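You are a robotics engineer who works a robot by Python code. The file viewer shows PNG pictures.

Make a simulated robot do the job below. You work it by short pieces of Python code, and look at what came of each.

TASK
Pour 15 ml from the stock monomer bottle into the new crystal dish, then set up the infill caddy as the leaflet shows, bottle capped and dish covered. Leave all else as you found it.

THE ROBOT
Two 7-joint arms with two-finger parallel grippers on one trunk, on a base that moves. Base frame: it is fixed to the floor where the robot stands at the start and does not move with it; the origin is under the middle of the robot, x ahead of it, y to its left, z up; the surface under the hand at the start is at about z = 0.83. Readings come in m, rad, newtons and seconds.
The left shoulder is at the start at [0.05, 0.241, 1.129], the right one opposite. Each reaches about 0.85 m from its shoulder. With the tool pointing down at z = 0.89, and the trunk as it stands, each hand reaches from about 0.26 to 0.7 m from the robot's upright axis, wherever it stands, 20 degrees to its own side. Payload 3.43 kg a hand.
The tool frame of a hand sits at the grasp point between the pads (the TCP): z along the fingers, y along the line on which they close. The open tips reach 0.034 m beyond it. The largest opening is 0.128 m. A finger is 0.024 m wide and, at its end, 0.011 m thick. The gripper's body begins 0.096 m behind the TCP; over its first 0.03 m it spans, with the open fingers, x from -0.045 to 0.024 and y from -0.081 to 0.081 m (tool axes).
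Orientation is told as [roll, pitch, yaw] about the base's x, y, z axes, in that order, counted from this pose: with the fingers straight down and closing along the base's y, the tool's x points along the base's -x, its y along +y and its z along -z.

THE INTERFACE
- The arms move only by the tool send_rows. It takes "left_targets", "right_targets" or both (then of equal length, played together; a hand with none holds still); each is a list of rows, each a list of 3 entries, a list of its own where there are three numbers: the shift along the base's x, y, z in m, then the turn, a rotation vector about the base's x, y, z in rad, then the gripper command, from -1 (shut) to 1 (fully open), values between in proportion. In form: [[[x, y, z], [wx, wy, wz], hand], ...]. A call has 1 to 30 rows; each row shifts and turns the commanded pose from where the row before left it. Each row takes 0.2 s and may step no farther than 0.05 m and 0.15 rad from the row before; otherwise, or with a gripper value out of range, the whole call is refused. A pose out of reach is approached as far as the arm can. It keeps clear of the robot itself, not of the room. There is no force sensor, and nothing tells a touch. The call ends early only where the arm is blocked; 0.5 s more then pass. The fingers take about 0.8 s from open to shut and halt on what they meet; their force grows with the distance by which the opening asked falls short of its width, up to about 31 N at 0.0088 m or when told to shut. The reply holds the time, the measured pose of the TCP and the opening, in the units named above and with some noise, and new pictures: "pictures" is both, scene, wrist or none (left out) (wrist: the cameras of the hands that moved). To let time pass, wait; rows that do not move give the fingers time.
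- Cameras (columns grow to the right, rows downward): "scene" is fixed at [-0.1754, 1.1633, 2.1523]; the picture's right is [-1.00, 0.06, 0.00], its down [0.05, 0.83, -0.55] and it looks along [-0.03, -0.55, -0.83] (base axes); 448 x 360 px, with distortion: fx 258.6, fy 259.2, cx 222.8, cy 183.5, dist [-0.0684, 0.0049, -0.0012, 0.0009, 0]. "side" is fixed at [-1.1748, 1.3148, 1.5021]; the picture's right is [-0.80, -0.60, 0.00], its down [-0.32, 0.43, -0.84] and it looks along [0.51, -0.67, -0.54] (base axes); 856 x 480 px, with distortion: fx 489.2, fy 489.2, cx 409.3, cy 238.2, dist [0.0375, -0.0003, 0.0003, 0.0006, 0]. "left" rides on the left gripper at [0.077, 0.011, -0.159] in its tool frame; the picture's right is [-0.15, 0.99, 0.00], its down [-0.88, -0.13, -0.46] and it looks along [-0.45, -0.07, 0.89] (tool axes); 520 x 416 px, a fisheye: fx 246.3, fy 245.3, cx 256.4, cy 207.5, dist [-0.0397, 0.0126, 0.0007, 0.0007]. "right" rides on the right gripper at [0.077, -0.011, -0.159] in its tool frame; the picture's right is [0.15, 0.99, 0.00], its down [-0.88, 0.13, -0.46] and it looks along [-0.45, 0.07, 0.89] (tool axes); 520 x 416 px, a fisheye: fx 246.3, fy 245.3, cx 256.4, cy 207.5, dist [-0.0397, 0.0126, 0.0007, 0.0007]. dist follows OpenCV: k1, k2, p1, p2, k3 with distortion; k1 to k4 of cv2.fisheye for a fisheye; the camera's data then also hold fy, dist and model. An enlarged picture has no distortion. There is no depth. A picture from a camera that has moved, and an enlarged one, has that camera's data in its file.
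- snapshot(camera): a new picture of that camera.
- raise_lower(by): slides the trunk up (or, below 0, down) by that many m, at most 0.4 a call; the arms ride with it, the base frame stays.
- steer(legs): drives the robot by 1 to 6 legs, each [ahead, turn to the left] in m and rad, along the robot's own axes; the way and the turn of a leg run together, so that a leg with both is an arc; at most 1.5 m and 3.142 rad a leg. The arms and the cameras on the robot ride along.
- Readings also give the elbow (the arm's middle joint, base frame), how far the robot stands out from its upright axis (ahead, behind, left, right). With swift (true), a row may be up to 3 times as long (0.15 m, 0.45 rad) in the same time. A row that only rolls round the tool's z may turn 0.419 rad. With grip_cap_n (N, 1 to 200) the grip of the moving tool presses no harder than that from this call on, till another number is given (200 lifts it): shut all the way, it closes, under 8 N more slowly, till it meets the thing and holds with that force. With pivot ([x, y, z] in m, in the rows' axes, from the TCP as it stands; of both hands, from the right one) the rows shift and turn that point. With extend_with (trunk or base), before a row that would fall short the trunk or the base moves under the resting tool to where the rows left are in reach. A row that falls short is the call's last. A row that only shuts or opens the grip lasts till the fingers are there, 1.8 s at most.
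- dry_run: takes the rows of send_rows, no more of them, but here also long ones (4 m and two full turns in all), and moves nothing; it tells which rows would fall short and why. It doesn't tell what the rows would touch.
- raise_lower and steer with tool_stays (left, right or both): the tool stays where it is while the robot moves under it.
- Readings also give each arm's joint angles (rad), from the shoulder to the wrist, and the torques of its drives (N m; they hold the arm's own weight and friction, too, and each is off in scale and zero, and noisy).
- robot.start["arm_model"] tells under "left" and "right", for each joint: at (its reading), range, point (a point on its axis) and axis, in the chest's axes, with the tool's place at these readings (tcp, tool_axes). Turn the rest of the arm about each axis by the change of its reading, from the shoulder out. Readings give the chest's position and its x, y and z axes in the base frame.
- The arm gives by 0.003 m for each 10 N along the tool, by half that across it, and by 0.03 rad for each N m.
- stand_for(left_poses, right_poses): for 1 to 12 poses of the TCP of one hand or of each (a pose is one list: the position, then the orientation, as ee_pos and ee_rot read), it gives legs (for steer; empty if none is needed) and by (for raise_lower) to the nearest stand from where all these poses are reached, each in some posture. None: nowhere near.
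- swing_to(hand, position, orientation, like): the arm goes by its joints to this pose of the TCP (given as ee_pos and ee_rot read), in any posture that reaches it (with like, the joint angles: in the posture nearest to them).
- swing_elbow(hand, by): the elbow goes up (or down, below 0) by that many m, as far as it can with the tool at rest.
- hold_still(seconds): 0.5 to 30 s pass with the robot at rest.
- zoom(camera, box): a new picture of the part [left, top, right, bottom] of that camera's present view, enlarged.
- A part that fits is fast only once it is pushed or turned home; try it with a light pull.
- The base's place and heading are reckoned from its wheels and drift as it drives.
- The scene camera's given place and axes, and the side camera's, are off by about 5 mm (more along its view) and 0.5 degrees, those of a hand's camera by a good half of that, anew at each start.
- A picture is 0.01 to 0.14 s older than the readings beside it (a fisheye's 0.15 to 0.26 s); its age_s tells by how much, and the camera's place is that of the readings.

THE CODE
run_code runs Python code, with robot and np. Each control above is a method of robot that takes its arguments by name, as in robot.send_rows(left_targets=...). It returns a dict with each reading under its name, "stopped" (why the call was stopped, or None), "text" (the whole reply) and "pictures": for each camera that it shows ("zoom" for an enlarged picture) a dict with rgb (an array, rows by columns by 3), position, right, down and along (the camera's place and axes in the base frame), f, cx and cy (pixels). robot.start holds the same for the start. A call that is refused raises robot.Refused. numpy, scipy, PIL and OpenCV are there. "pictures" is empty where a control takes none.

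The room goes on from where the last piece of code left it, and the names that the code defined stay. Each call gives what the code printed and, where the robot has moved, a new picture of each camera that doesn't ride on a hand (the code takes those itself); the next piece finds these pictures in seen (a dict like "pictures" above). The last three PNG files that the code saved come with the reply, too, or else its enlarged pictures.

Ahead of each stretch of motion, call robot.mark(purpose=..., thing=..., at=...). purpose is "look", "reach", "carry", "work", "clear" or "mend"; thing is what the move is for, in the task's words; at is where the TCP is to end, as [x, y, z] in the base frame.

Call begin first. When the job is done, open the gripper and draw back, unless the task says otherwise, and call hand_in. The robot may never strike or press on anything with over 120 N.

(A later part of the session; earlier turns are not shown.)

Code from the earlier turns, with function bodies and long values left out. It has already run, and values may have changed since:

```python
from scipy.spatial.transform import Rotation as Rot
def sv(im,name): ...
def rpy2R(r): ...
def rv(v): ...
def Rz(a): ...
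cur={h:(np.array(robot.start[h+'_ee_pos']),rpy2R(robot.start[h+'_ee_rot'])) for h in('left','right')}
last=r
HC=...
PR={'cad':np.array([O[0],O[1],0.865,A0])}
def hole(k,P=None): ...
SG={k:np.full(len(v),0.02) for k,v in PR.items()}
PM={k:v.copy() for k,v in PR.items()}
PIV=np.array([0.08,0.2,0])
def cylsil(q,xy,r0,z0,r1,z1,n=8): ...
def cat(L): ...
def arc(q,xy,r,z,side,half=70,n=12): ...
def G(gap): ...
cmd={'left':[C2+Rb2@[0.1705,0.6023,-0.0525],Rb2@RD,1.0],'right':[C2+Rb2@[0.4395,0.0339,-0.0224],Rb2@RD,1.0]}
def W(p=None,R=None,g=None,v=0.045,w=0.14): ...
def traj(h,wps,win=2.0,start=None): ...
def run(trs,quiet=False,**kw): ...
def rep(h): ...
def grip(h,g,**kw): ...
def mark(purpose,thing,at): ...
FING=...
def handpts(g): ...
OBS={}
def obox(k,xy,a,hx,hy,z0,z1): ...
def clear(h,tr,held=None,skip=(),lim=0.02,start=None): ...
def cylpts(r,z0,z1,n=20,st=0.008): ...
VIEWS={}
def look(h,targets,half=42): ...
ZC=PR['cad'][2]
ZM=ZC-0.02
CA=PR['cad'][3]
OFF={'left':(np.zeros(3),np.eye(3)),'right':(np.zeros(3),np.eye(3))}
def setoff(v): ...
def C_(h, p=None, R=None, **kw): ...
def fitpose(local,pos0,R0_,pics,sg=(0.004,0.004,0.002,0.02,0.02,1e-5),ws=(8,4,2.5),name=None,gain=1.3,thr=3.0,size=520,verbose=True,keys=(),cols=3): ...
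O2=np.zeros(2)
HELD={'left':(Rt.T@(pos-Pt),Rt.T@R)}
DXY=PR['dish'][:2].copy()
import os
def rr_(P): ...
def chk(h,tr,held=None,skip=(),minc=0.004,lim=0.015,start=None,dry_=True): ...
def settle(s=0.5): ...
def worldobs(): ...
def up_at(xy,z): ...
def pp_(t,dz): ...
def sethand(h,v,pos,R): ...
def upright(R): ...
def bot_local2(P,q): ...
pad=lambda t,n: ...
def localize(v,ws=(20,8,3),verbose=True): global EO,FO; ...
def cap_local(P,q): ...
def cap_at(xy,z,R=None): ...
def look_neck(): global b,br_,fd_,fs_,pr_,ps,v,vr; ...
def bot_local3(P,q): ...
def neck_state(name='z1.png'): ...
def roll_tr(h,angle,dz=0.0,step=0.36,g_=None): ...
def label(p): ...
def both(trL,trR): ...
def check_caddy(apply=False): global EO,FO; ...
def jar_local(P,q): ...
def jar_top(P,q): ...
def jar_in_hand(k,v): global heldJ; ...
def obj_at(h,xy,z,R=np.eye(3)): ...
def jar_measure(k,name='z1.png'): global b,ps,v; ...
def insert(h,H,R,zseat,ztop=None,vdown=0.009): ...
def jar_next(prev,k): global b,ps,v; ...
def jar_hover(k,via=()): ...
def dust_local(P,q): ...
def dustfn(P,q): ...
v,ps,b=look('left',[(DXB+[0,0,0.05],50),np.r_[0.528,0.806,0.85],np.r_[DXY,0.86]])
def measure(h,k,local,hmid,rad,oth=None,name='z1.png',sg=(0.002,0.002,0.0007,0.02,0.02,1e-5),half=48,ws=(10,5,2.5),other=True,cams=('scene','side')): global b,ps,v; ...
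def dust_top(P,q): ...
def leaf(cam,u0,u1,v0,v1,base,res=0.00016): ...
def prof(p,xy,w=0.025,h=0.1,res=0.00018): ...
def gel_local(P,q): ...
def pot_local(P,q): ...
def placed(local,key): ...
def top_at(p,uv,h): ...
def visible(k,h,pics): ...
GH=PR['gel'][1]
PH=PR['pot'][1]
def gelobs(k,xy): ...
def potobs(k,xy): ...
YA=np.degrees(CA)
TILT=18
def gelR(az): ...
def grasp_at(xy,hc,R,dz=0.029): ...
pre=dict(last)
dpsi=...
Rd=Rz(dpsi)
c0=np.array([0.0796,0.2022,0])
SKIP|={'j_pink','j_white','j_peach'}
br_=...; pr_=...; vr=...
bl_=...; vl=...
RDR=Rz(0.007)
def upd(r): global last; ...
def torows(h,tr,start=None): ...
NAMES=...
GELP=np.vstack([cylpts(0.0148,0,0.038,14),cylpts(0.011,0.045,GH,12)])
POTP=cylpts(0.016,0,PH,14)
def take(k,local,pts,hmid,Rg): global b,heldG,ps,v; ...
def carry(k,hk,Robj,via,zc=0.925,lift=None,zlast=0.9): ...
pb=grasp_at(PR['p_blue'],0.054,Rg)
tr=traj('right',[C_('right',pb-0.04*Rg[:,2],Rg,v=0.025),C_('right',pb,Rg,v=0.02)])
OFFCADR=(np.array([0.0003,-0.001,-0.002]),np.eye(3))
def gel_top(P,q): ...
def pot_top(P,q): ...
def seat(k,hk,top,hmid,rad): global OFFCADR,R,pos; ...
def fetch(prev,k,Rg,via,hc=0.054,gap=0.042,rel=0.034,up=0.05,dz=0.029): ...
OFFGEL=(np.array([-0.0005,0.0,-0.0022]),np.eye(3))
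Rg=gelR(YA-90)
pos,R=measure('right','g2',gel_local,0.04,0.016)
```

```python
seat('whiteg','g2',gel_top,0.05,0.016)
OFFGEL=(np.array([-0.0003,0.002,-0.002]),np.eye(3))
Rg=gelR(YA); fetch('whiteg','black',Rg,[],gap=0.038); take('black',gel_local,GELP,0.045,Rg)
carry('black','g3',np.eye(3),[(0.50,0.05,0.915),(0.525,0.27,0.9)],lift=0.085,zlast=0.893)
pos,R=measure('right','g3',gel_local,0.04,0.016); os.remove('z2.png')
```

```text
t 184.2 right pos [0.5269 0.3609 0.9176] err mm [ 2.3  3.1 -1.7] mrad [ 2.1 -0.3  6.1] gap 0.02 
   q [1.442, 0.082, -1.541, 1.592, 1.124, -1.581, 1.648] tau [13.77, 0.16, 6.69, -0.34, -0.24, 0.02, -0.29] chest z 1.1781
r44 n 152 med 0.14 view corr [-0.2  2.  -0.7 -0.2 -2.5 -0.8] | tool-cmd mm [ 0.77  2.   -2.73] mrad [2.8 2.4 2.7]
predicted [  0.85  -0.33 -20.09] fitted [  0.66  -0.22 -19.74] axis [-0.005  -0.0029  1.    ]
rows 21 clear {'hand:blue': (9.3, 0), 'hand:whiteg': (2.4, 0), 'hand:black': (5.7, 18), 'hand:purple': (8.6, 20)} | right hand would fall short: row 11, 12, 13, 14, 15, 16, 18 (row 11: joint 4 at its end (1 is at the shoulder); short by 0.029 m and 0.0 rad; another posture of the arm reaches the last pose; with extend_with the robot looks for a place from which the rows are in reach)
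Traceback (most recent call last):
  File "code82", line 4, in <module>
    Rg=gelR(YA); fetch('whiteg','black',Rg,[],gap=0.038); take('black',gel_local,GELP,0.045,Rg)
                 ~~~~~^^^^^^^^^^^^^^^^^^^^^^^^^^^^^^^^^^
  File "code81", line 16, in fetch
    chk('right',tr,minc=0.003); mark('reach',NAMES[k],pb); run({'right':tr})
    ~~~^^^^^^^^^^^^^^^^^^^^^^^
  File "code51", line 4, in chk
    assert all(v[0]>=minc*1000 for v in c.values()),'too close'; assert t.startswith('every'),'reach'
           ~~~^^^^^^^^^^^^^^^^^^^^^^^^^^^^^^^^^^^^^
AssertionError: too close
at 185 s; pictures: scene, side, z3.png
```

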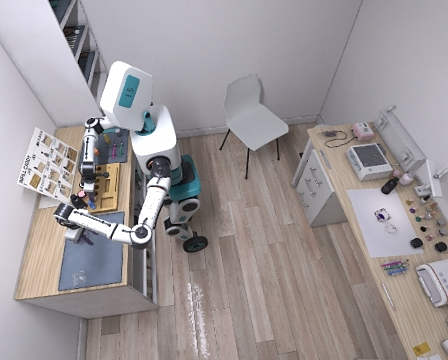

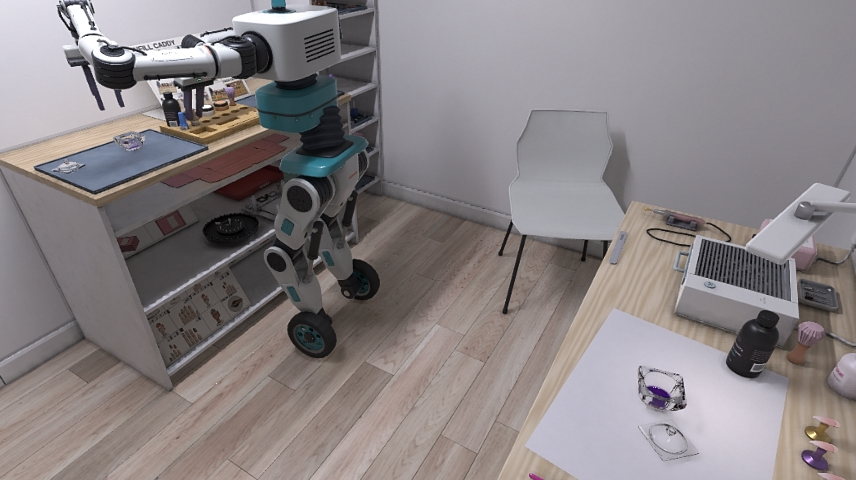

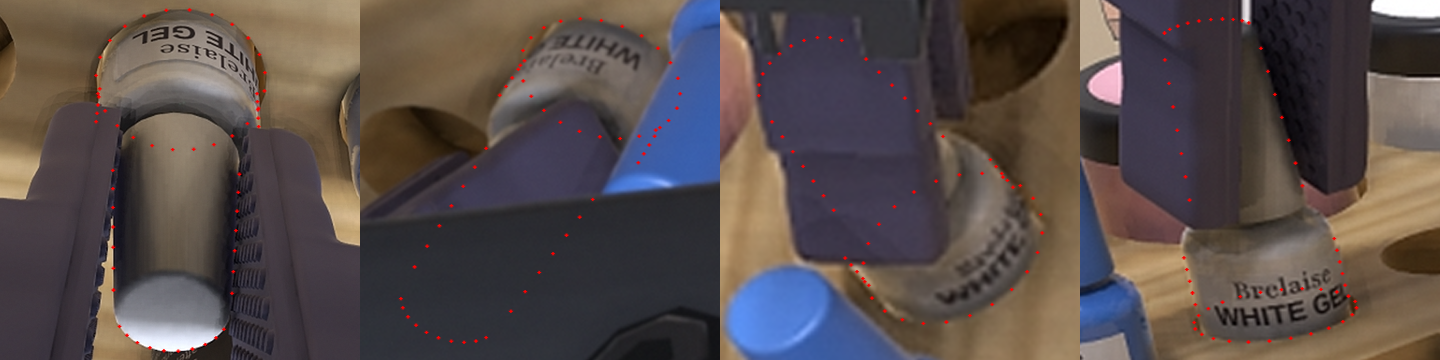

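```python
_clear=clear
def clear(h,tr,held=None,skip=(),lim=0.02,start=None):
    dp=OFF[h][0]; s=start or cmd[h]; return _clear(h,[[p+dp,R,g_] for p,R,g_ in tr],held,skip,lim,[s[0]+dp,s[1],s[2]])
def fetch(prev,k,Rg,via,hc=0.054,gap=0.042,rel=0.034,up=0.05,dz=0.029):
    p0,R0_,g0=cmd['right']; mark('clear',NAMES[prev],p0+[0,0,up])
    if abs(g0-G(rel))>1e-6: grip('right',G(rel),quiet=True)
    OFF['right']=OFFGEL; pb=grasp_at(PR['p_'+k],hc,Rg,dz)
    tr=traj('right',[W(p0+[0,0,up]-0.012*R0_[:,2],v=0.03)]+[W(*w_) for w_ in via]+[C_('right',pb-0.045*Rg[:,2]+[0,0,0.03],Rg,g=G(gap)),C_('right',pb-0.025*Rg[:,2],v=0.03),C_('right',pb,v=0.02)])
    chk('right',tr,minc=0.003); mark('reach',NAMES[k],pb); run({'right':tr})
Rg=gelR(YA); fetch('whiteg','black',Rg,[([0.55,0.05,0.995],),([0.53,-0.12,0.995],)],gap=0.038); take('black',gel_local,GELP,0.045,Rg)
carry('black','g3',np.eye(3),[(0.545,-0.14,0.93),(0.555,-0.03,0.93),(0.535,0.12,0.905)],lift=0.092,zlast=0.893)
pos,R=measure('right','g3',gel_local,0.04,0.016); os.remove('z2.png')
```

```text
rows 21 clear {'hand:blue': (7.3, 0), 'hand:whiteg': (4.4, 0), 'hand:black': (7.7, 19), 'hand:purple': (10.5, 20)} | every row is in reach
t 190.0 right pos [ 0.4389 -0.2465  0.9172] err mm [ 0.8  1.6 -1. ] mrad [ 2.7  1.4 -2.9] gap 0.0372 
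   q [1.51, 2.231, -1.7, 2.255, 1.429, -1.1, 0.192] tau [-1.75, 0.72, 6.03, -0.64, -0.1, 0.43, -0.19] chest z 1.1837
t 190.7 right pos [ 0.4389 -0.2465  0.9171] err mm [ 0.8  1.6 -1.1] mrad [ 2.7  1.4 -2.9] gap 0.0206 
   q [1.51, 2.231, -1.7, 2.255, 1.429, -1.1, 0.192] tau [-0.82, 1.52, 6.03, 0.04, -0.02, 0.37, -0.21] chest z 1.1837
r45 n 494 med 0.14 view corr [ 1.1 -0.7 -0.1 -0.8 -1.8 -1.8] | tool-cmd mm [ 0.2   1.11 -3.22] mrad [ 2.5 -0.5 -4.1]
black moved [-0.8 -0.7 -0.   5.7  6.2 -0. ] in tool [17.6  0.1 78.8]
rows 20 clear {'held:caddy': (5.0, 19)} | every row is in reach
t 195.6 right pos [0.5321 0.3163 0.9422] err mm [ 0.4  3.  -0.5] mrad [5.5 3.2 2.6] gap 0.0206 
   q [1.436, 0.192, -1.463, 1.716, 1.131, -1.695, 1.621] tau [13.91, 0.56, 7.03, -0.63, -0.36, 0.07, -0.3] chest z 1.1784
r46 n 142 med 0.28 view corr [ 1.3 -0.3 -0.9 -0.3 -2.4 -1.7] | tool-cmd mm [-0.25  2.21 -1.78] mrad [4.2 4.8 2.8]
predicted [-1.21  0.32  5.93] fitted [-0.71  0.32  5.62] axis [-0.0007 -0.0012  1.    ]
at 196 s; pictures: scene, side, z1.png
```

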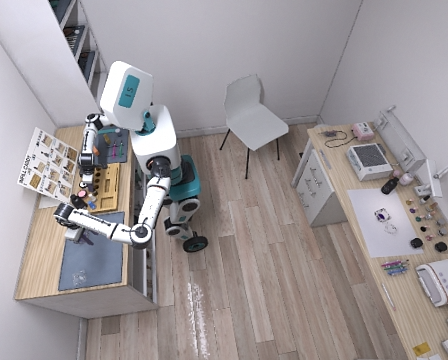

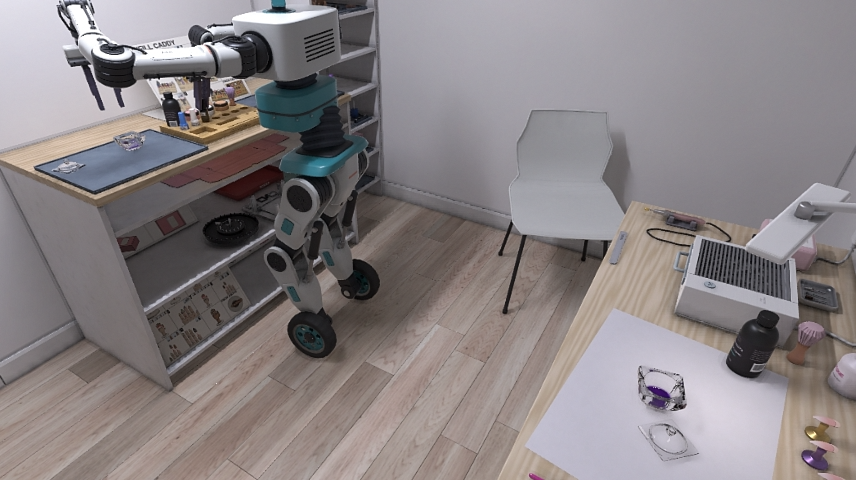

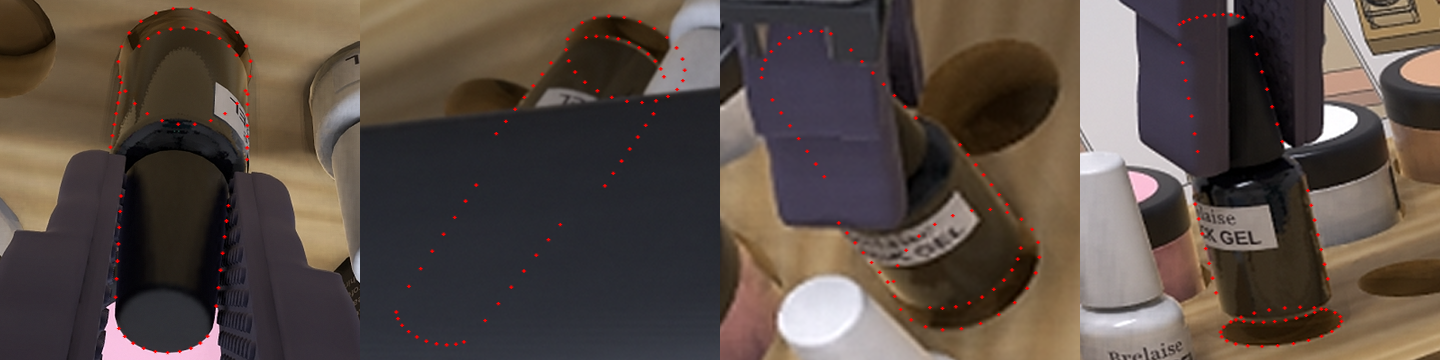

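```python
def okhover(hk): assert np.linalg.norm(pos[:2]-hole(hk)[:2])<0.0035 and 0.002<pos[2]-ZC<0.009 and R[2,2]>0.998,'hover off'
seat('black','g3',gel_top,0.05,0.016)
OFFGEL=(np.array([0.0,0.0012,-0.0028]),np.eye(3))
fetch('black','gold',Rg,[([0.55,0.05,0.995],)],gap=0.04); take('gold',gel_local,GELP,0.045,Rg)
carry('gold','g4',np.eye(3),[(0.555,-0.02,0.9),(0.54,0.12,0.895)],lift=0.055,zlast=0.89)
pos,R=measure('right','g4',gel_local,0.04,0.016); okhover('g4')
seat('gold','g4',gel_top,0.05,0.016)
fetch('gold','purple',Rg,[([0.55,0.05,0.995],),([0.53,-0.13,0.99],)],gap=0.04); take('purple',gel_local,GELP,0.045,Rg)
carry('purple','g5',np.eye(3),[(0.545,-0.14,0.903),(0.555,-0.02,0.9),(0.545,0.12,0.895)],lift=0.066,zlast=0.89)
pos,R=measure('right','g5',gel_local,0.04,0.016); os.remove('z2.png')
```

```text
t 197.3 right pos [0.5342 0.3164 0.9164] err mm [ 1.8  3.3 -0.3] mrad [6.7 2.6 2.6] gap 0.0206 
   q [1.407, 0.199, -1.508, 1.707, 1.096, -1.646, 1.627] tau [13.93, -0.03, 6.22, -0.09, -0.39, 0.06, -0.24] chest z 1.178
r47 n 119 med 0.28 view corr [-1.   3.4 -1.7 -0.2 -2.1 -1.2] | tool-cmd mm [ 0.56  1.68 -1.33] mrad [5.4 5.7 2.1]
predicted [  0.74  -0.43 -19.96] fitted [  2.36  -0.53 -19.78] axis [-0.0208  0.0003  0.9998]
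rows 17 clear {'hand:whiteg': (7.6, 0), 'hand:black': (4.5, 2), 'hand:gold': (8.6, 16)} | every row is in reach
t 202.9 right pos [ 0.5325 -0.1089  0.919 ] err mm [ 1.2  2.8 -0. ] mrad [5.2 5.7 1. ] gap 0.0459 
   q [1.236, 1.676, -1.391, 2.267, 1.281, -1.203, 0.798] tau [4.85, 3.81, 6.05, -0.64, -0.22, 0.33, -0.21] chest z 1.1789
t 203.5 right pos [ 0.5325 -0.1089  0.919 ] err mm [ 1.2  2.8 -0. ] mrad [5.2 5.7 1. ] gap 0.0201 
   q [1.236, 1.676, -1.391, 2.267, 1.281, -1.203, 0.798] tau [5.23, 3.87, 6.11, -0.5, -0.15, 0.28, -0.19] chest z 1.1789
r48 n 278 med 0.14 view corr [-0.6 -1.1 -1.6 -0.1 -1.2 -1.4] | tool-cmd mm [ 0.28  0.95 -1.64] mrad [6.  4.3 0.7]
gold moved [-0.7 -0.2 -0.2 -1.7  7.2  0. ] in tool [17.8 -0.4 81.4]
rows 14 clear {'held:brushes': (-9.7, 0), 'held:caddy': (4.9, 13)} | every row is in reach
Traceback (most recent call last):
  File "code84", line 6, in <module>
    carry('gold','g4',np.eye(3),[(0.555,-0.02,0.9),(0.54,0.12,0.895)],lift=0.055,zlast=0.89)
    ~~~~~^^^^^^^^^^^^^^^^^^^^^^^^^^^^^^^^^^^^^^^^^^^^^^^^^^^^^^^^^^^^^^^^^^^^^^^^^^^^^^^^^^^
  File "code80", line 28, in carry
    tr=traj('right',wp); chk('right',tr,heldG,skip=('held:matR','held:bench'),minc=0.003)
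                         ~~~^^^^^^^^^^^^^^^^^^^^^^^^^^^^^^^^^^^^^^^^^^^^^^^^^^^^^^^^^^^^^
  File "code51", line 4, in chk
    assert all(v[0]>=minc*1000 for v in c.values()),'too close'; assert t.startswith('every'),'reach'
           ~~~^^^^^^^^^^^^^^^^^^^^^^^^^^^^^^^^^^^^^
AssertionError: too close
at 204 s; pictures: scene, side, z3.png, z2.png
```

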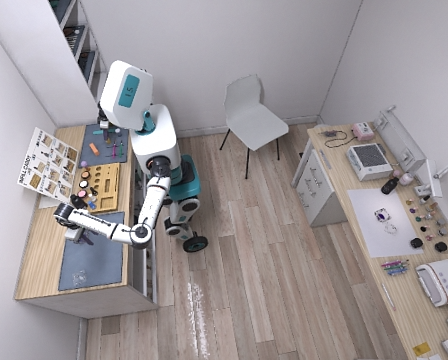

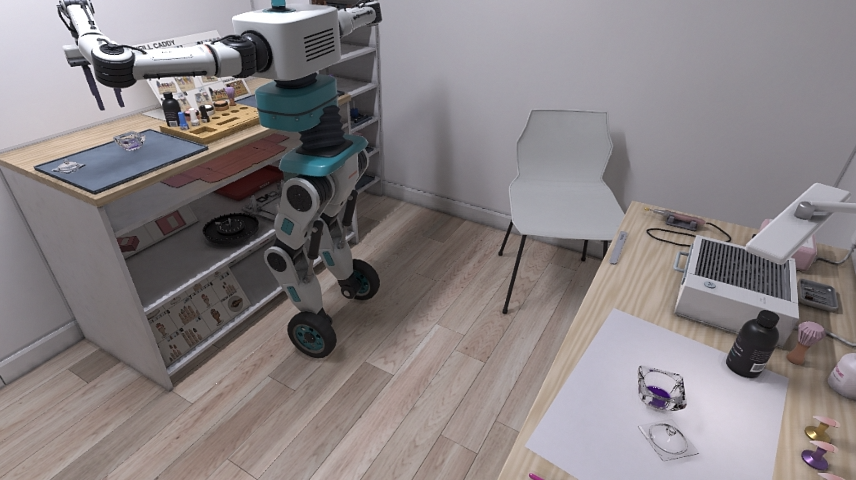

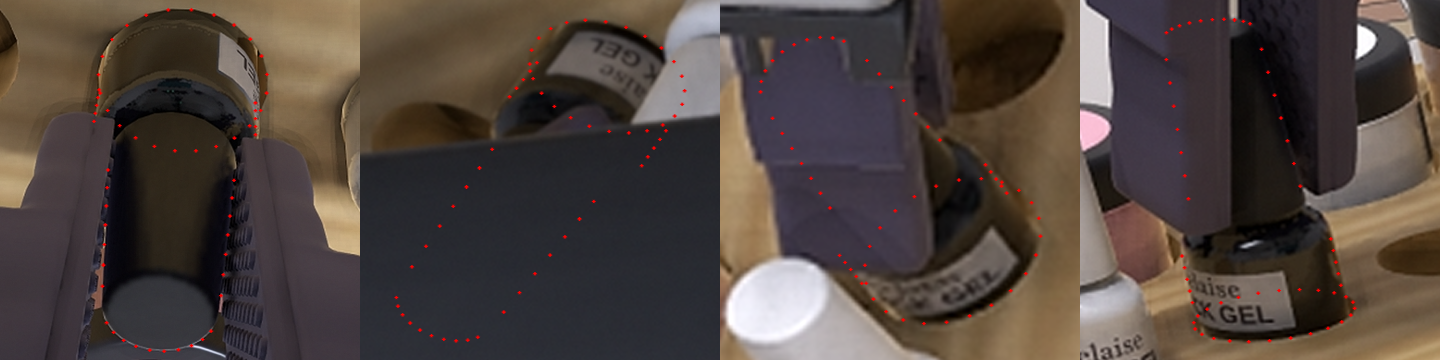

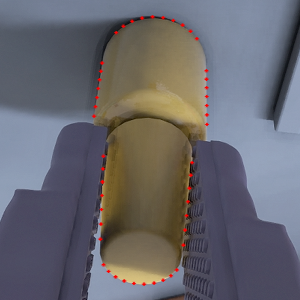

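```python
import inspect
obox('brushes',(0.465,-0.04),CA,0.04,0.095,ZM,0.856)
carry('gold','g4',np.eye(3),[(0.555,-0.02,0.9),(0.54,0.12,0.895)],lift=0.055,zlast=0.89)
pos,R=measure('right','g4',gel_local,0.04,0.016)
```

```text
rows 14 clear {'held:brushes': (13.6, 0), 'held:caddy': (4.9, 13)} | every row is in reach
t 207.1 right pos [0.5379 0.2688 0.9427] err mm [ 2.1  2.5 -1.2] mrad [3.9 2.3 4.4] gap 0.0201 
   q [1.428, 0.354, -1.457, 1.862, 1.138, -1.681, 1.604] tau [14.05, 0.77, 7.06, 0.1, -0.34, 0.09, -0.23] chest z 1.1792
r49 n 161 med 0.37 view corr [-0.1  3.  -1.2  1.1 -1.5 -0.6] | tool-cmd mm [ 1.15  1.06 -2.06] mrad [3.  6.6 2.4]
predicted [ 0.52 -0.81  4.27] fitted [ 1.06 -0.7   3.86] axis [-0.0025  0.0012  1.    ]
at 208 s; pictures: scene, side, z1.png
```

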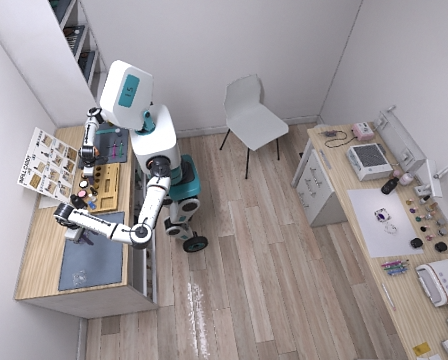

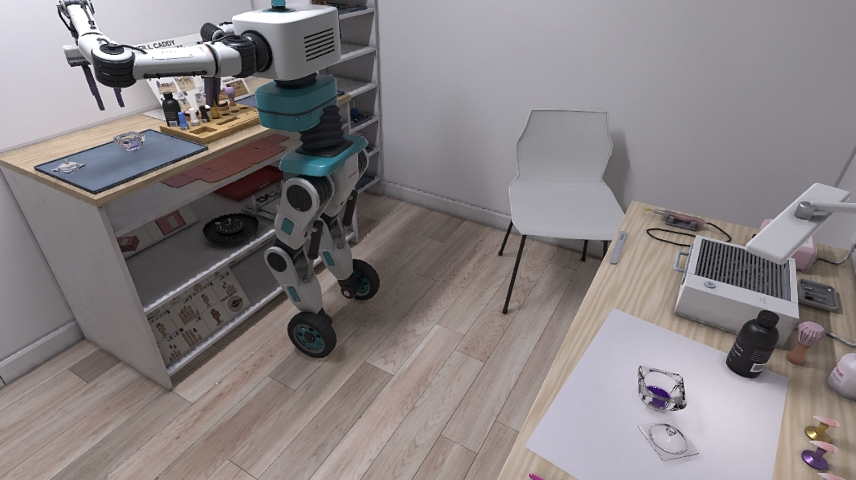

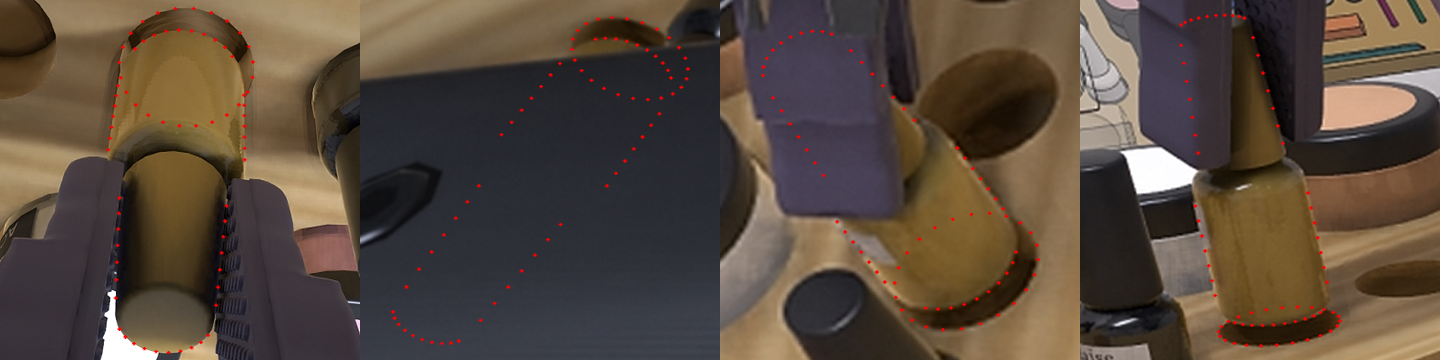

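```python
okhover('g4'); seat('gold','g4',gel_top,0.05,0.016)
```

```text
t 208.7 right pos [0.5374 0.2691 0.9205] err mm [2.4 2.2 0.9] mrad [3.5 1.9 4.7] gap 0.0201 
   q [1.386, 0.353, -1.487, 1.852, 1.091, -1.648, 1.606] tau [13.25, -0.18, 6.47, 0.41, -0.48, 0.1, -0.22] chest z 1.1792
r50 n 128 med 0.39 view corr [-0.3  1.3 -1.  -1.6 -1.8 -0.7] | tool-cmd mm [ 1.93  1.63 -1.86] mrad [1.4 3.9 2.1]
predicted [  1.     0.43 -20.18] fitted [  1.22   0.49 -19.79] axis [-0.0088  0.0004  1.    ]
at 209 s; pictures: scene, side, z3.png
```

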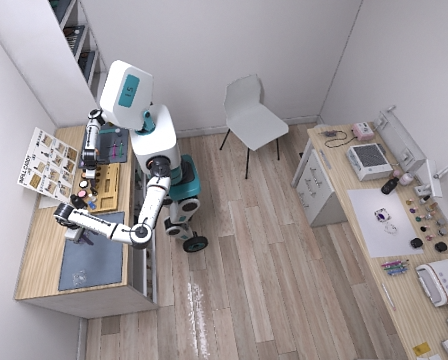

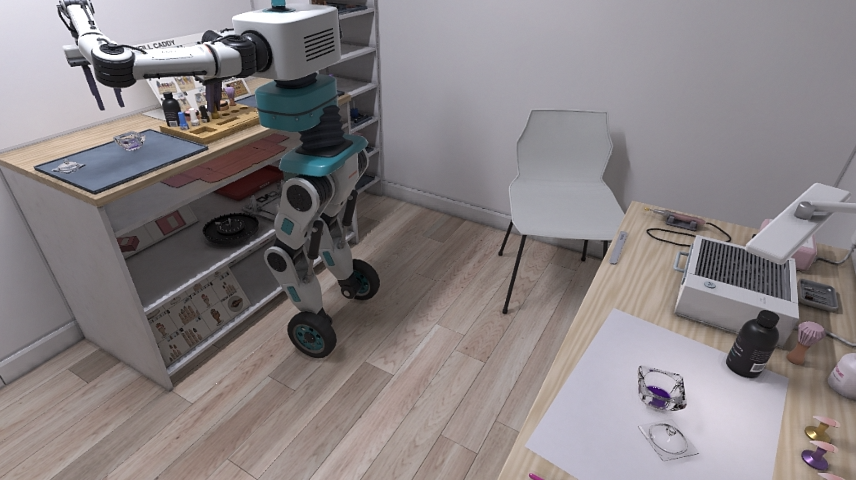

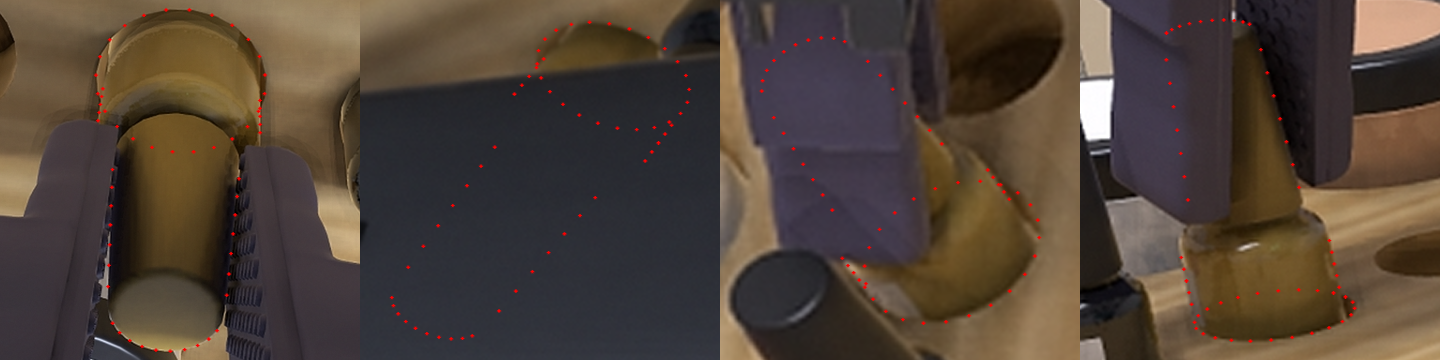

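```python
fetch('gold','purple',Rg,[([0.55,0.05,0.995],),([0.53,-0.13,0.99],)],gap=0.04); take('purple',gel_local,GELP,0.045,Rg)
```

```text
rows 20 clear {'hand:black': (6.6, 1), 'hand:gold': (5.6, 0), 'hand:purple': (8.6, 19)} | every row is in reach
t 214.5 right pos [ 0.464  -0.2949  0.9172] err mm [ 0.7  1.7 -1.8] mrad [6.3 3.8 3.3] gap 0.0399 
   q [1.395, 2.162, -1.604, 2.047, 1.574, -1.054, 0.026] tau [-0.85, 2.99, 6.44, -0.96, 0.01, 0.43, -0.31] chest z 1.1762
t 215.2 right pos [ 0.4641 -0.295   0.9172] err mm [ 0.8  1.6 -1.8] mrad [6.3 3.8 3.3] gap 0.0204 
   q [1.395, 2.162, -1.604, 2.047, 1.574, -1.054, 0.026] tau [-0.1, 3.24, 6.49, -0.66, 0.0, 0.37, -0.22] chest z 1.1762
r51 n 413 med 0.20 view corr [-0.6 -0.7 -1.8 -1.1 -1.5 -1.7] | tool-cmd mm [ 0.44  1.38 -3.2 ] mrad [6.  1.  0.5]
purple moved [-1.   0.1 -0.2 -1.6  7.1  0. ] in tool [18.  -0.5 79.7]
at 216 s; pictures: scene, side, z2.png
```

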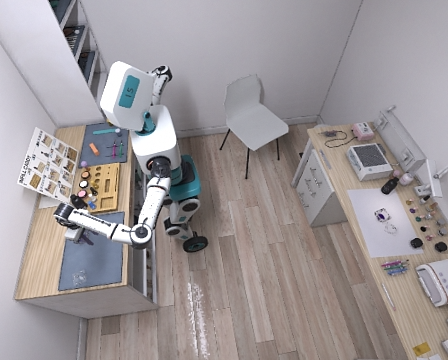

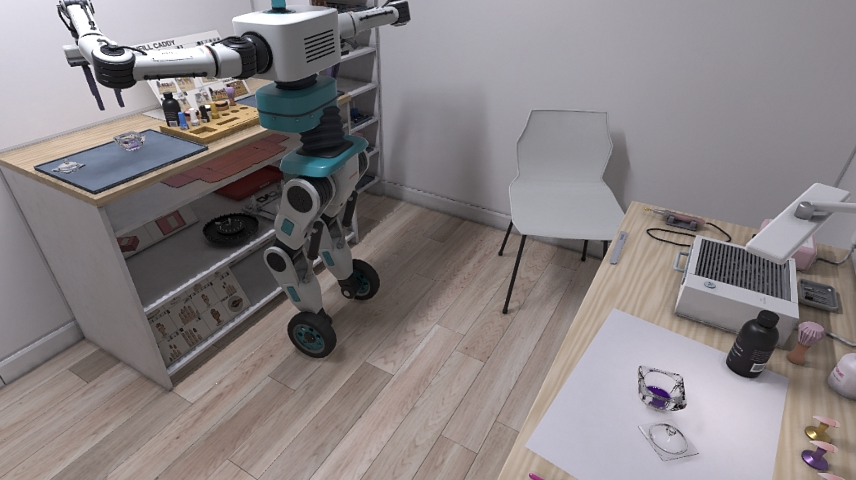

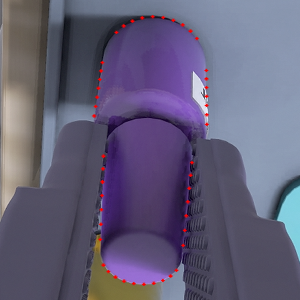

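```python
carry('purple','g5',np.eye(3),[(0.545,-0.14,0.903),(0.555,-0.02,0.9),(0.545,0.12,0.895)],lift=0.066,zlast=0.89)
pos,R=measure('right','g5',gel_local,0.04,0.016)
```

```text
rows 18 clear {'held:caddy': (5.0, 17)} | every row is in reach
t 219.6 right pos [0.5393 0.2217 0.9436] err mm [-0.   2.   0.8] mrad [ 4.9  3.2 -0.8] gap 0.0204 
   q [1.393, 0.51, -1.431, 1.991, 1.124, -1.677, 1.574] tau [13.26, 0.9, 6.69, -0.09, -0.34, 0.08, -0.25] chest z 1.183
r52 n 167 med 0.38 view corr [-1.   1.  -1.1  0.2 -2.2 -0.4] | tool-cmd mm [ 0.57  1.12 -0.99] mrad [ 5.3  3.8 -1.5]
predicted [-1.34 -0.22  5.88] fitted [-0.93 -0.16  5.75] axis [-0.0062 -0.0031  1.    ]
at 220 s; pictures: scene, side, z1.png
```

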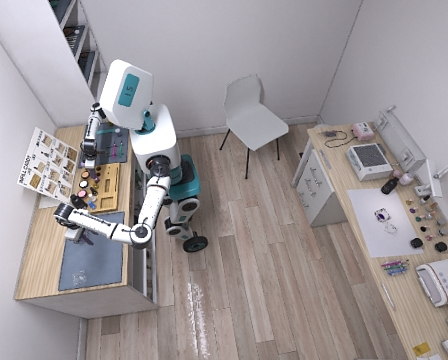

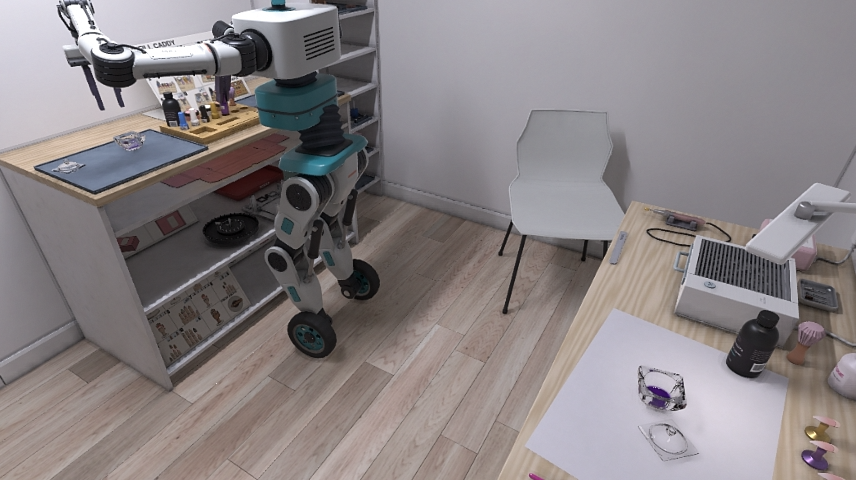

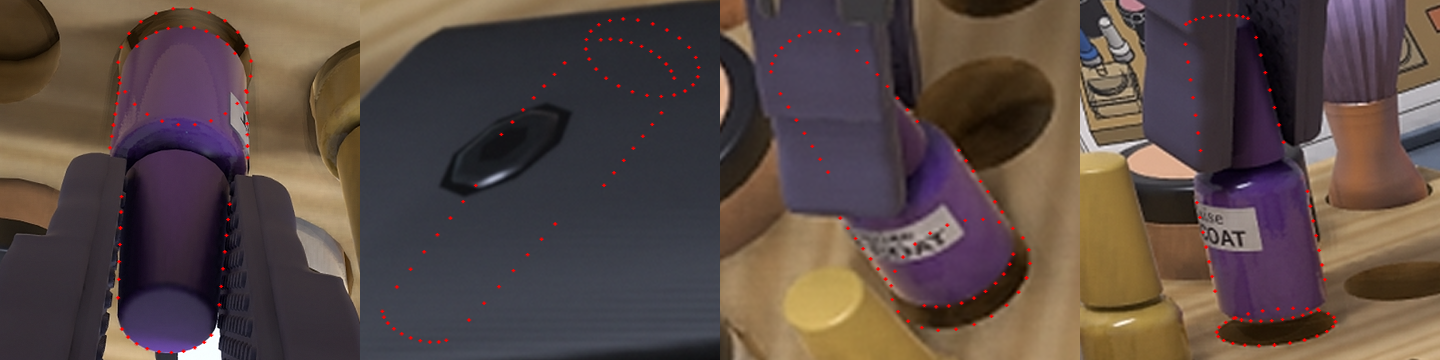

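```python
okhover('g5'); seat('purple','g5',gel_top,0.05,0.016)
print(TILT, OBS['shelf'], OBS['goldpot'])
```

```text
t 221.3 right pos [0.5422 0.2224 0.918 ] err mm [1.4 2.3 1.3] mrad [-1.2  4.2  0.4] gap 0.0204 
   q [1.349, 0.504, -1.463, 1.962, 1.077, -1.642, 1.566] tau [11.64, 0.66, 5.82, 0.25, -0.25, 0.23, -0.25] chest z 1.183
r53 n 133 med 0.43 view corr [-1.1  2.2 -1.5 -0.6 -1.8 -0.5] | tool-cmd mm [ 1.33  1.53 -0.59] mrad [-0.6  5.5 -2.1]
predicted [  0.62  -0.08 -20.02] fitted [  1.53  -0.35 -19.8 ] axis [-0.0139  0.0094  0.9999]
18 [('b', array([ 0.8249, -0.5505]), (np.float64(0.09283619213227837), 0.2, 0.25), 0, 2.0)] [('c', array([ 0.5553, -0.2879]), 0.0162, np.float64(0.834634140143547), np.float64(0.8858719385562115))]
at 222 s; pictures: scene, side, z3.png
```

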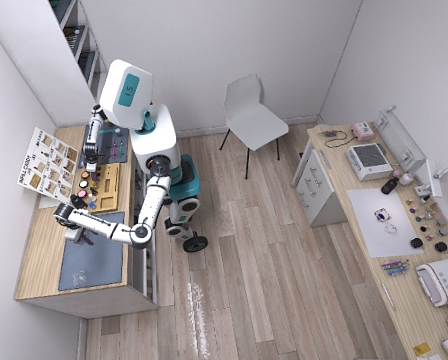

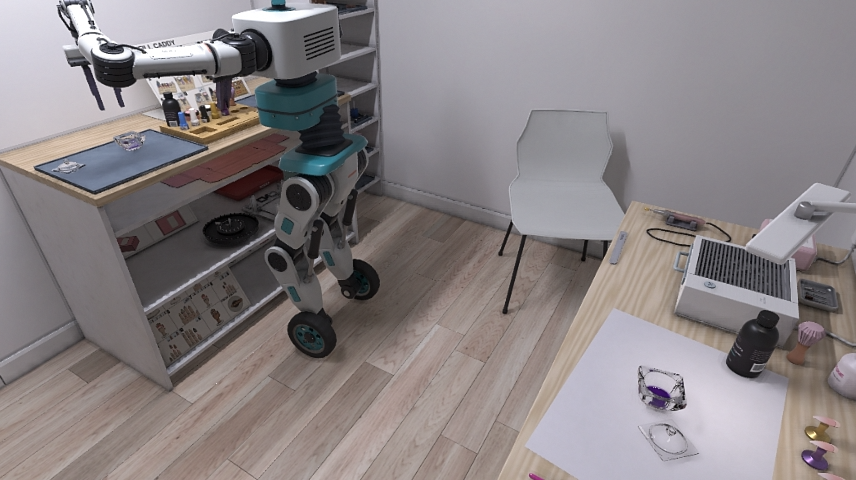

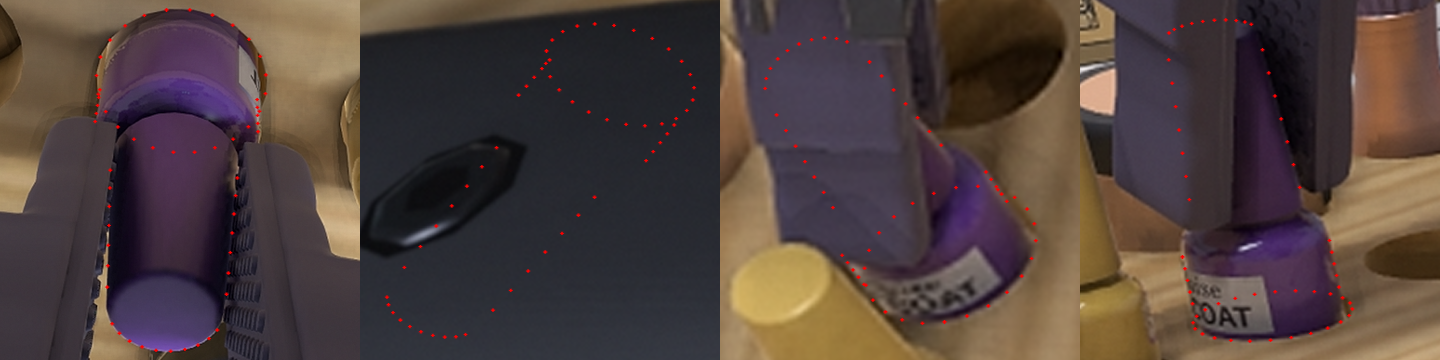

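```python
for k in list(HC)+['dish','buffer','slot']: print(k,np.round(hole(k),4))
print(POTP.shape,PH,PR['pot'])
```

```text
bottle [0.6008 0.4018 0.8546]
pink [0.6078 0.3271 0.8546]
white [0.6142 0.2584 0.8546]
peach [0.6206 0.1897 0.8546]
dust [0.6261 0.1309 0.8546]
g1 [0.5318 0.4094 0.8546]
g2 [0.5362 0.3626 0.8546]
g3 [0.5406 0.3158 0.8546]
g4 [0.5449 0.269  0.8546]
g5 [0.5493 0.2222 0.8546]
p1 [0.5536 0.1754 0.8546]
p2 [0.558  0.1286 0.8546]
b1 [0.487  0.1682 0.8546]
b2 [0.491  0.1254 0.8546]
dish [0.4601 0.3816 0.8546]
buffer [0.4782 0.2628 0.8546]
slot [0.4291 0.2181 0.8546]
(106, 3) 0.05123779841266452 [0.016  0.0512]
at 222 s; pictures: none, as the robot has not moved
```

```python
Rp=gelR(YA+90)
for hk in ['p1','p2']:
  for hc in [0.033,0.036,0.04]:
    pb=grasp_at(hole(hk),hc,Rp,0.029)
    print(hk,hc,np.round(pb,4),_clear('right',[[pb,Rp,G(0.042)]],None,(),0.02,[pb,Rp,G(0.042)]))
for k,RR in [('goldpot',Rg),('silver',Rp)]:
    pb=grasp_at(PR['p_'+k],0.036,RR,0.029); print(k,np.round(pb,4),_clear('right',[[pb,RR,G(0.05)]],None,(),0.03,[pb,RR,G(0.05)]))
print(FING.min(0),FING.max(0))
# lowest finger point relative to ZM
pb=grasp_at(hole('p1'),0.036,Rp,0.029); X=pb+handpts(G(0.032))@Rp.T; print(X[:,2].min()-ZM)
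```

```text
p1 0.033 [0.5545 0.1665 0.8952] {'hand:caddy': (4.1, 0), 'hand:j_peach': (7.6, 0), 'hand:dust': (14.9, 0)}
p1 0.036 [0.5545 0.1665 0.8982] {'hand:caddy': (7.1, 0), 'hand:j_peach': (7.6, 0), 'hand:dust': (15.6, 0)}
p1 0.04 [0.5545 0.1665 0.9022] {'hand:caddy': (11.1, 0), 'hand:j_peach': (7.6, 0), 'hand:dust': (16.1, 0)}
p2 0.033 [0.5588 0.1197 0.8952] {'hand:caddy': (4.1, 0), 'hand:dust': (10.0, 0)}
p2 0.036 [0.5588 0.1197 0.8982] {'hand:caddy': (7.1, 0), 'hand:dust': (10.0, 0)}
p2 0.04 [0.5588 0.1197 0.9022] {'hand:caddy': (11.1, 0), 'hand:dust': (10.0, 0)}
goldpot [ 0.5463 -0.2887  0.8982] {'hand:matR': (27.1, 0), 'hand:goldpot': (8.8, 0), 'hand:file': (26.4, 0)}
silver [ 0.4753 -0.184   0.8982] {'hand:matR': (27.1, 0), 'hand:silver': (8.8, 0)}
[-0.013  0.    -0.11 ] [0.013  0.0175 0.0345]
0.027060985227877365
at 222 s; pictures: none, as the robot has not moved
```

```python
print(NAMES)
fetch('purple','goldpot',Rg,[([0.555,0.05,0.985],),([0.545,-0.13,0.975],)],hc=0.035,gap=0.05); take('goldpot',pot_local,POTP,0.03,Rg)
```

```text
{'blue': 'blue primer bottle', 'whiteg': 'white gel bottle', 'black': 'black gel bottle', 'gold': 'gold gel bottle', 'purple': 'purple top coat bottle', 'goldpot': 'gold glitter pot', 'silver': 'silver glitter pot'}
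rows 18 clear {'hand:gold': (6.7, 1), 'hand:purple': (5.6, 0), 'hand:goldpot': (8.8, 16)} | every row is in reach
t 226.5 right pos [ 0.547  -0.2883  0.8979] err mm [ 0.7  1.6 -2.1] mrad [ 1.3  6.3 -3.2] gap 0.0497 
   q [1.279, 1.874, -1.532, 1.829, 1.559, -1.011, 0.115] tau [2.53, 4.57, 6.86, -0.84, -0.11, 0.46, -0.25] chest z 1.1775
t 227.3 right pos [ 0.5469 -0.2882  0.8983] err mm [ 0.6  1.7 -1.7] mrad [ 1.4  5.3 -3.2] gap 0.031 
   q [1.279, 1.874, -1.532, 1.831, 1.559, -1.011, 0.117] tau [2.81, 4.58, 6.76, -1.53, 0.04, 0.34, -0.29] chest z 1.1775
r54 n 181 med 0.22 view corr [ 1.9 -0.2  0.1  0.2 -2.1 -0.9] | tool-cmd mm [ 0.89  0.73 -2.33] mrad [ 0.9  5.8 -4.1]
goldpot moved [ 0.2 -0.5 -0.1 -2.4  7.8  0. ] in tool [11.3 -0.  62.7]
at 228 s; pictures: scene, side, z2.png
```

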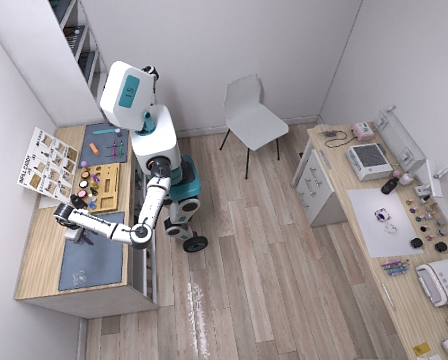

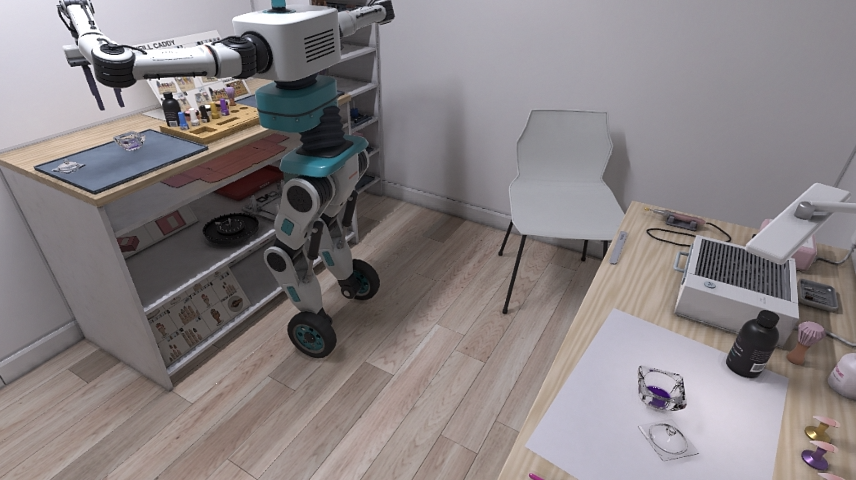

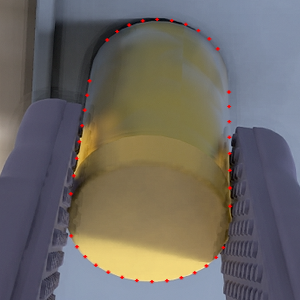

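```python
def carry2(k,hk,Robj,via,lift=0.05,zlast=0.885,run_=True,hov=0.005):
    H=hole(hk); p0=cmd['right'][0]; OFF['right']=OFFCADR
    wp=[W(p0+[0,0,lift],v=0.035)]+[C_('right',*obj_at('right',w_[:2],w_[2],Rz(np.radians(w_[3])))) for w_ in via]+[C_('right',*obj_at('right',H,zlast,Robj)),C_('right',*obj_at('right',H,ZC+hov,Robj),v=0.015)]
    tr=traj('right',wp); chk('right',tr,heldG,skip=('held:matR','held:bench'),minc=0.003)
    if run_: mark('carry',NAMES[k],obj_at('right',H,ZM,Robj)[0]); run({'right':tr}); settle()
    return tr
OFFCADR=(np.array([0.001,0.0012,-0.0012]),rv(np.array([0.002,0.004,-0.001])))
carry2('goldpot','p1',Rz(np.pi/2),[(0.555,-0.16,0.89,22),(0.56,-0.02,0.89,52),(0.555,0.12,0.888,86)])
pos,R=measure('right','p1',pot_local,0.026,0.0172)
```

```text
rows 17 clear {'held:caddy': (4.9, 16)} | every row is in reach
t 231.7 right pos [0.5546 0.1684 0.9216] err mm [ 1.1  2.9 -2.3] mrad [1.5 4.7 2.7] gap 0.031 
   q [1.354, 0.843, -1.408, 1.861, 1.567, -1.325, -0.436] tau [12.71, 0.91, 6.99, -0.23, 0.23, 0.27, -0.24] chest z 1.1821
r55 n 142 med 0.45 view corr [ 1.8  2.   1.4  1.2 -4.2 -2.3] | tool-cmd mm [ 2.25  0.08 -2.97] mrad [2.6 3.8 2. ]
predicted [ 1.24 -1.09  3.23] fitted [ 1.3  -0.63  3.28] axis [ 0.0001 -0.0127  0.9999]
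at 232 s; pictures: scene, side, z1.png
```

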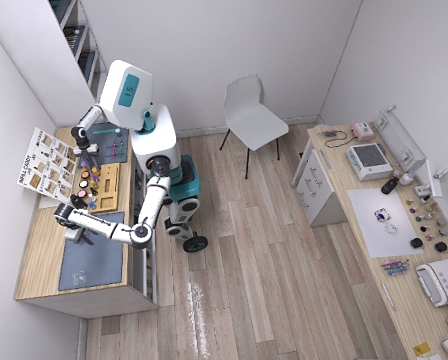

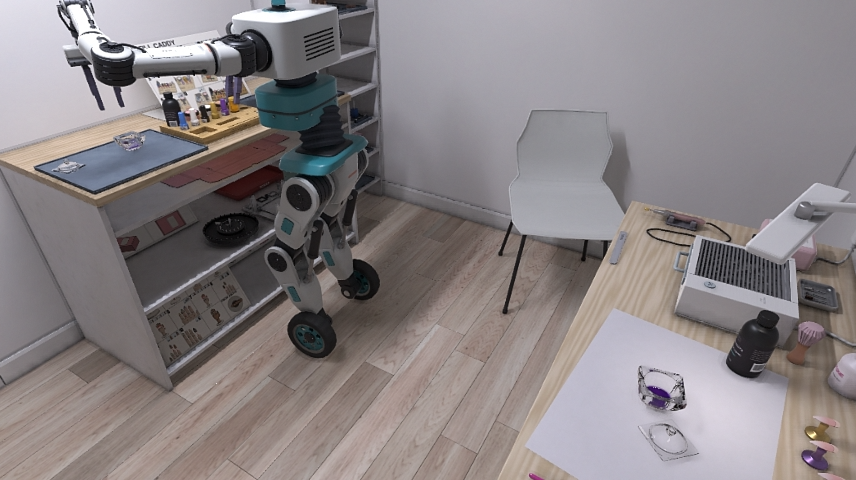

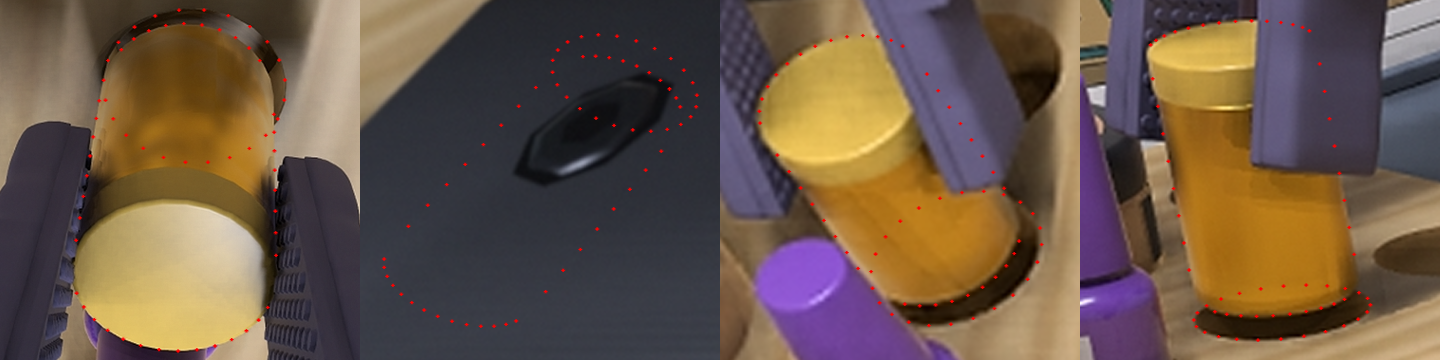

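```python
okhover('p1'); seat('goldpot','p1',pot_top,0.035,0.0172)
```

```text
t 233.4 right pos [0.5548 0.1706 0.898 ] err mm [ 2.6  3.7 -2.4] mrad [1.2 4.6 4. ] gap 0.031 
   q [1.337, 0.829, -1.457, 1.848, 1.534, -1.283, -0.435] tau [12.22, 0.92, 6.75, 0.34, 0.03, 0.33, -0.21] chest z 1.1823
r56 n 127 med 0.46 view corr [ 2.2 -2.4 -1.7  0.4 -2.6 -1.8] | tool-cmd mm [ 1.89  0.31 -2.4 ] mrad [2.  2.9 1.4]
predicted [ -0.31   0.19 -19.83] fitted [ -0.34   0.11 -20.06] axis [-0.0008  0.0069  1.    ]
at 234 s; pictures: scene, side, z3.png
```

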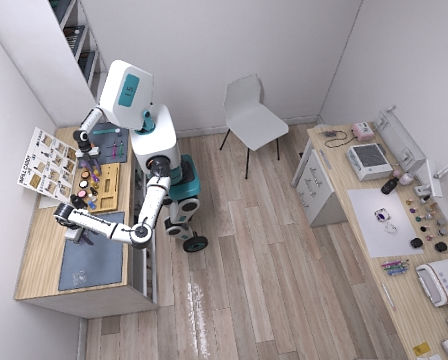

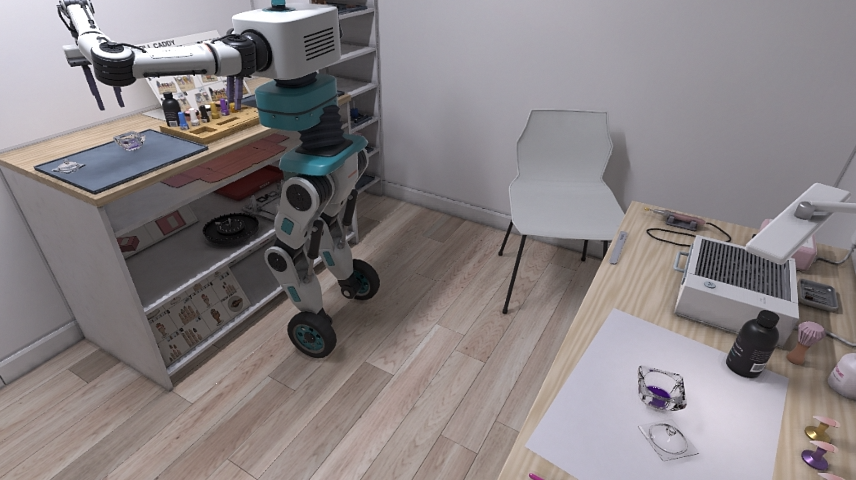

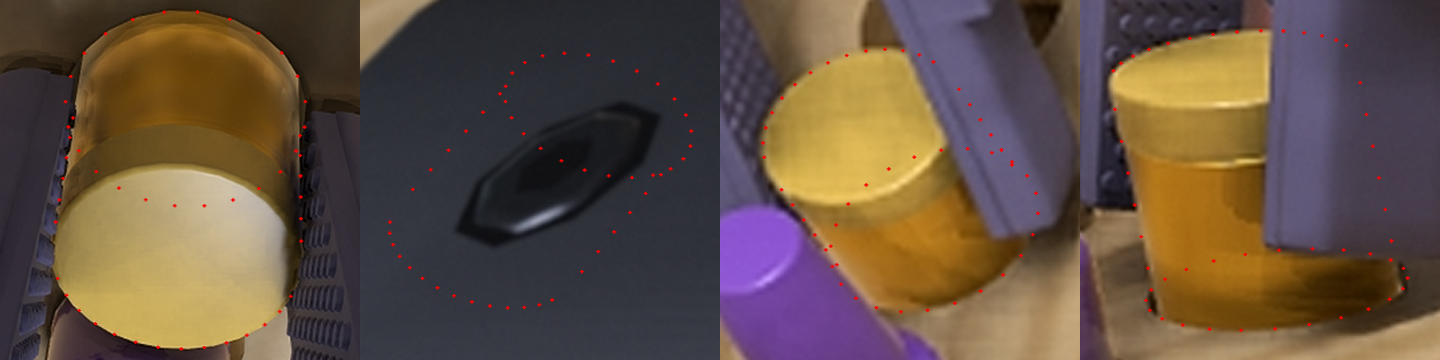

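```python
OFFGEL=(np.array([0.0006,0.001,-0.0026]),OFFGEL[1])
fetch('goldpot','silver',Rp,[([0.56,0.03,0.955],),([0.53,-0.1,0.955],)],hc=0.035,gap=0.05,rel=0.041,up=0.04); take('silver',pot_local,POTP,0.03,Rp)
```

```text
rows 15 clear {'hand:caddy': (10.7, 0), 'hand:j_peach': (9.5, 0), 'hand:goldpot': (2.8, 1), 'hand:silver': (8.8, 13)} | every row is in reach
Traceback (most recent call last):
  File "code96", line 2, in <module>
    fetch('goldpot','silver',Rp,[([0.56,0.03,0.955],),([0.53,-0.1,0.955],)],hc=0.035,gap=0.05,rel=0.041,up=0.04); take('silver',pot_local,POTP,0.03,Rp)
    ~~~~~^^^^^^^^^^^^^^^^^^^^^^^^^^^^^^^^^^^^^^^^^^^^^^^^^^^^^^^^^^^^^^^^^^^^^^^^^^^^^^^^^^^^^^^^^^^^^^^^^^^^^^^
  File "code83", line 10, in fetch
    chk('right',tr,minc=0.003); mark('reach',NAMES[k],pb); run({'right':tr})
    ~~~^^^^^^^^^^^^^^^^^^^^^^^
  File "code51", line 4, in chk
    assert all(v[0]>=minc*1000 for v in c.values()),'too close'; assert t.startswith('every'),'reach'
           ~~~^^^^^^^^^^^^^^^^^^^^^^^^^^^^^^^^^^^^^
AssertionError: too close
at 235 s; pictures: scene, side
```

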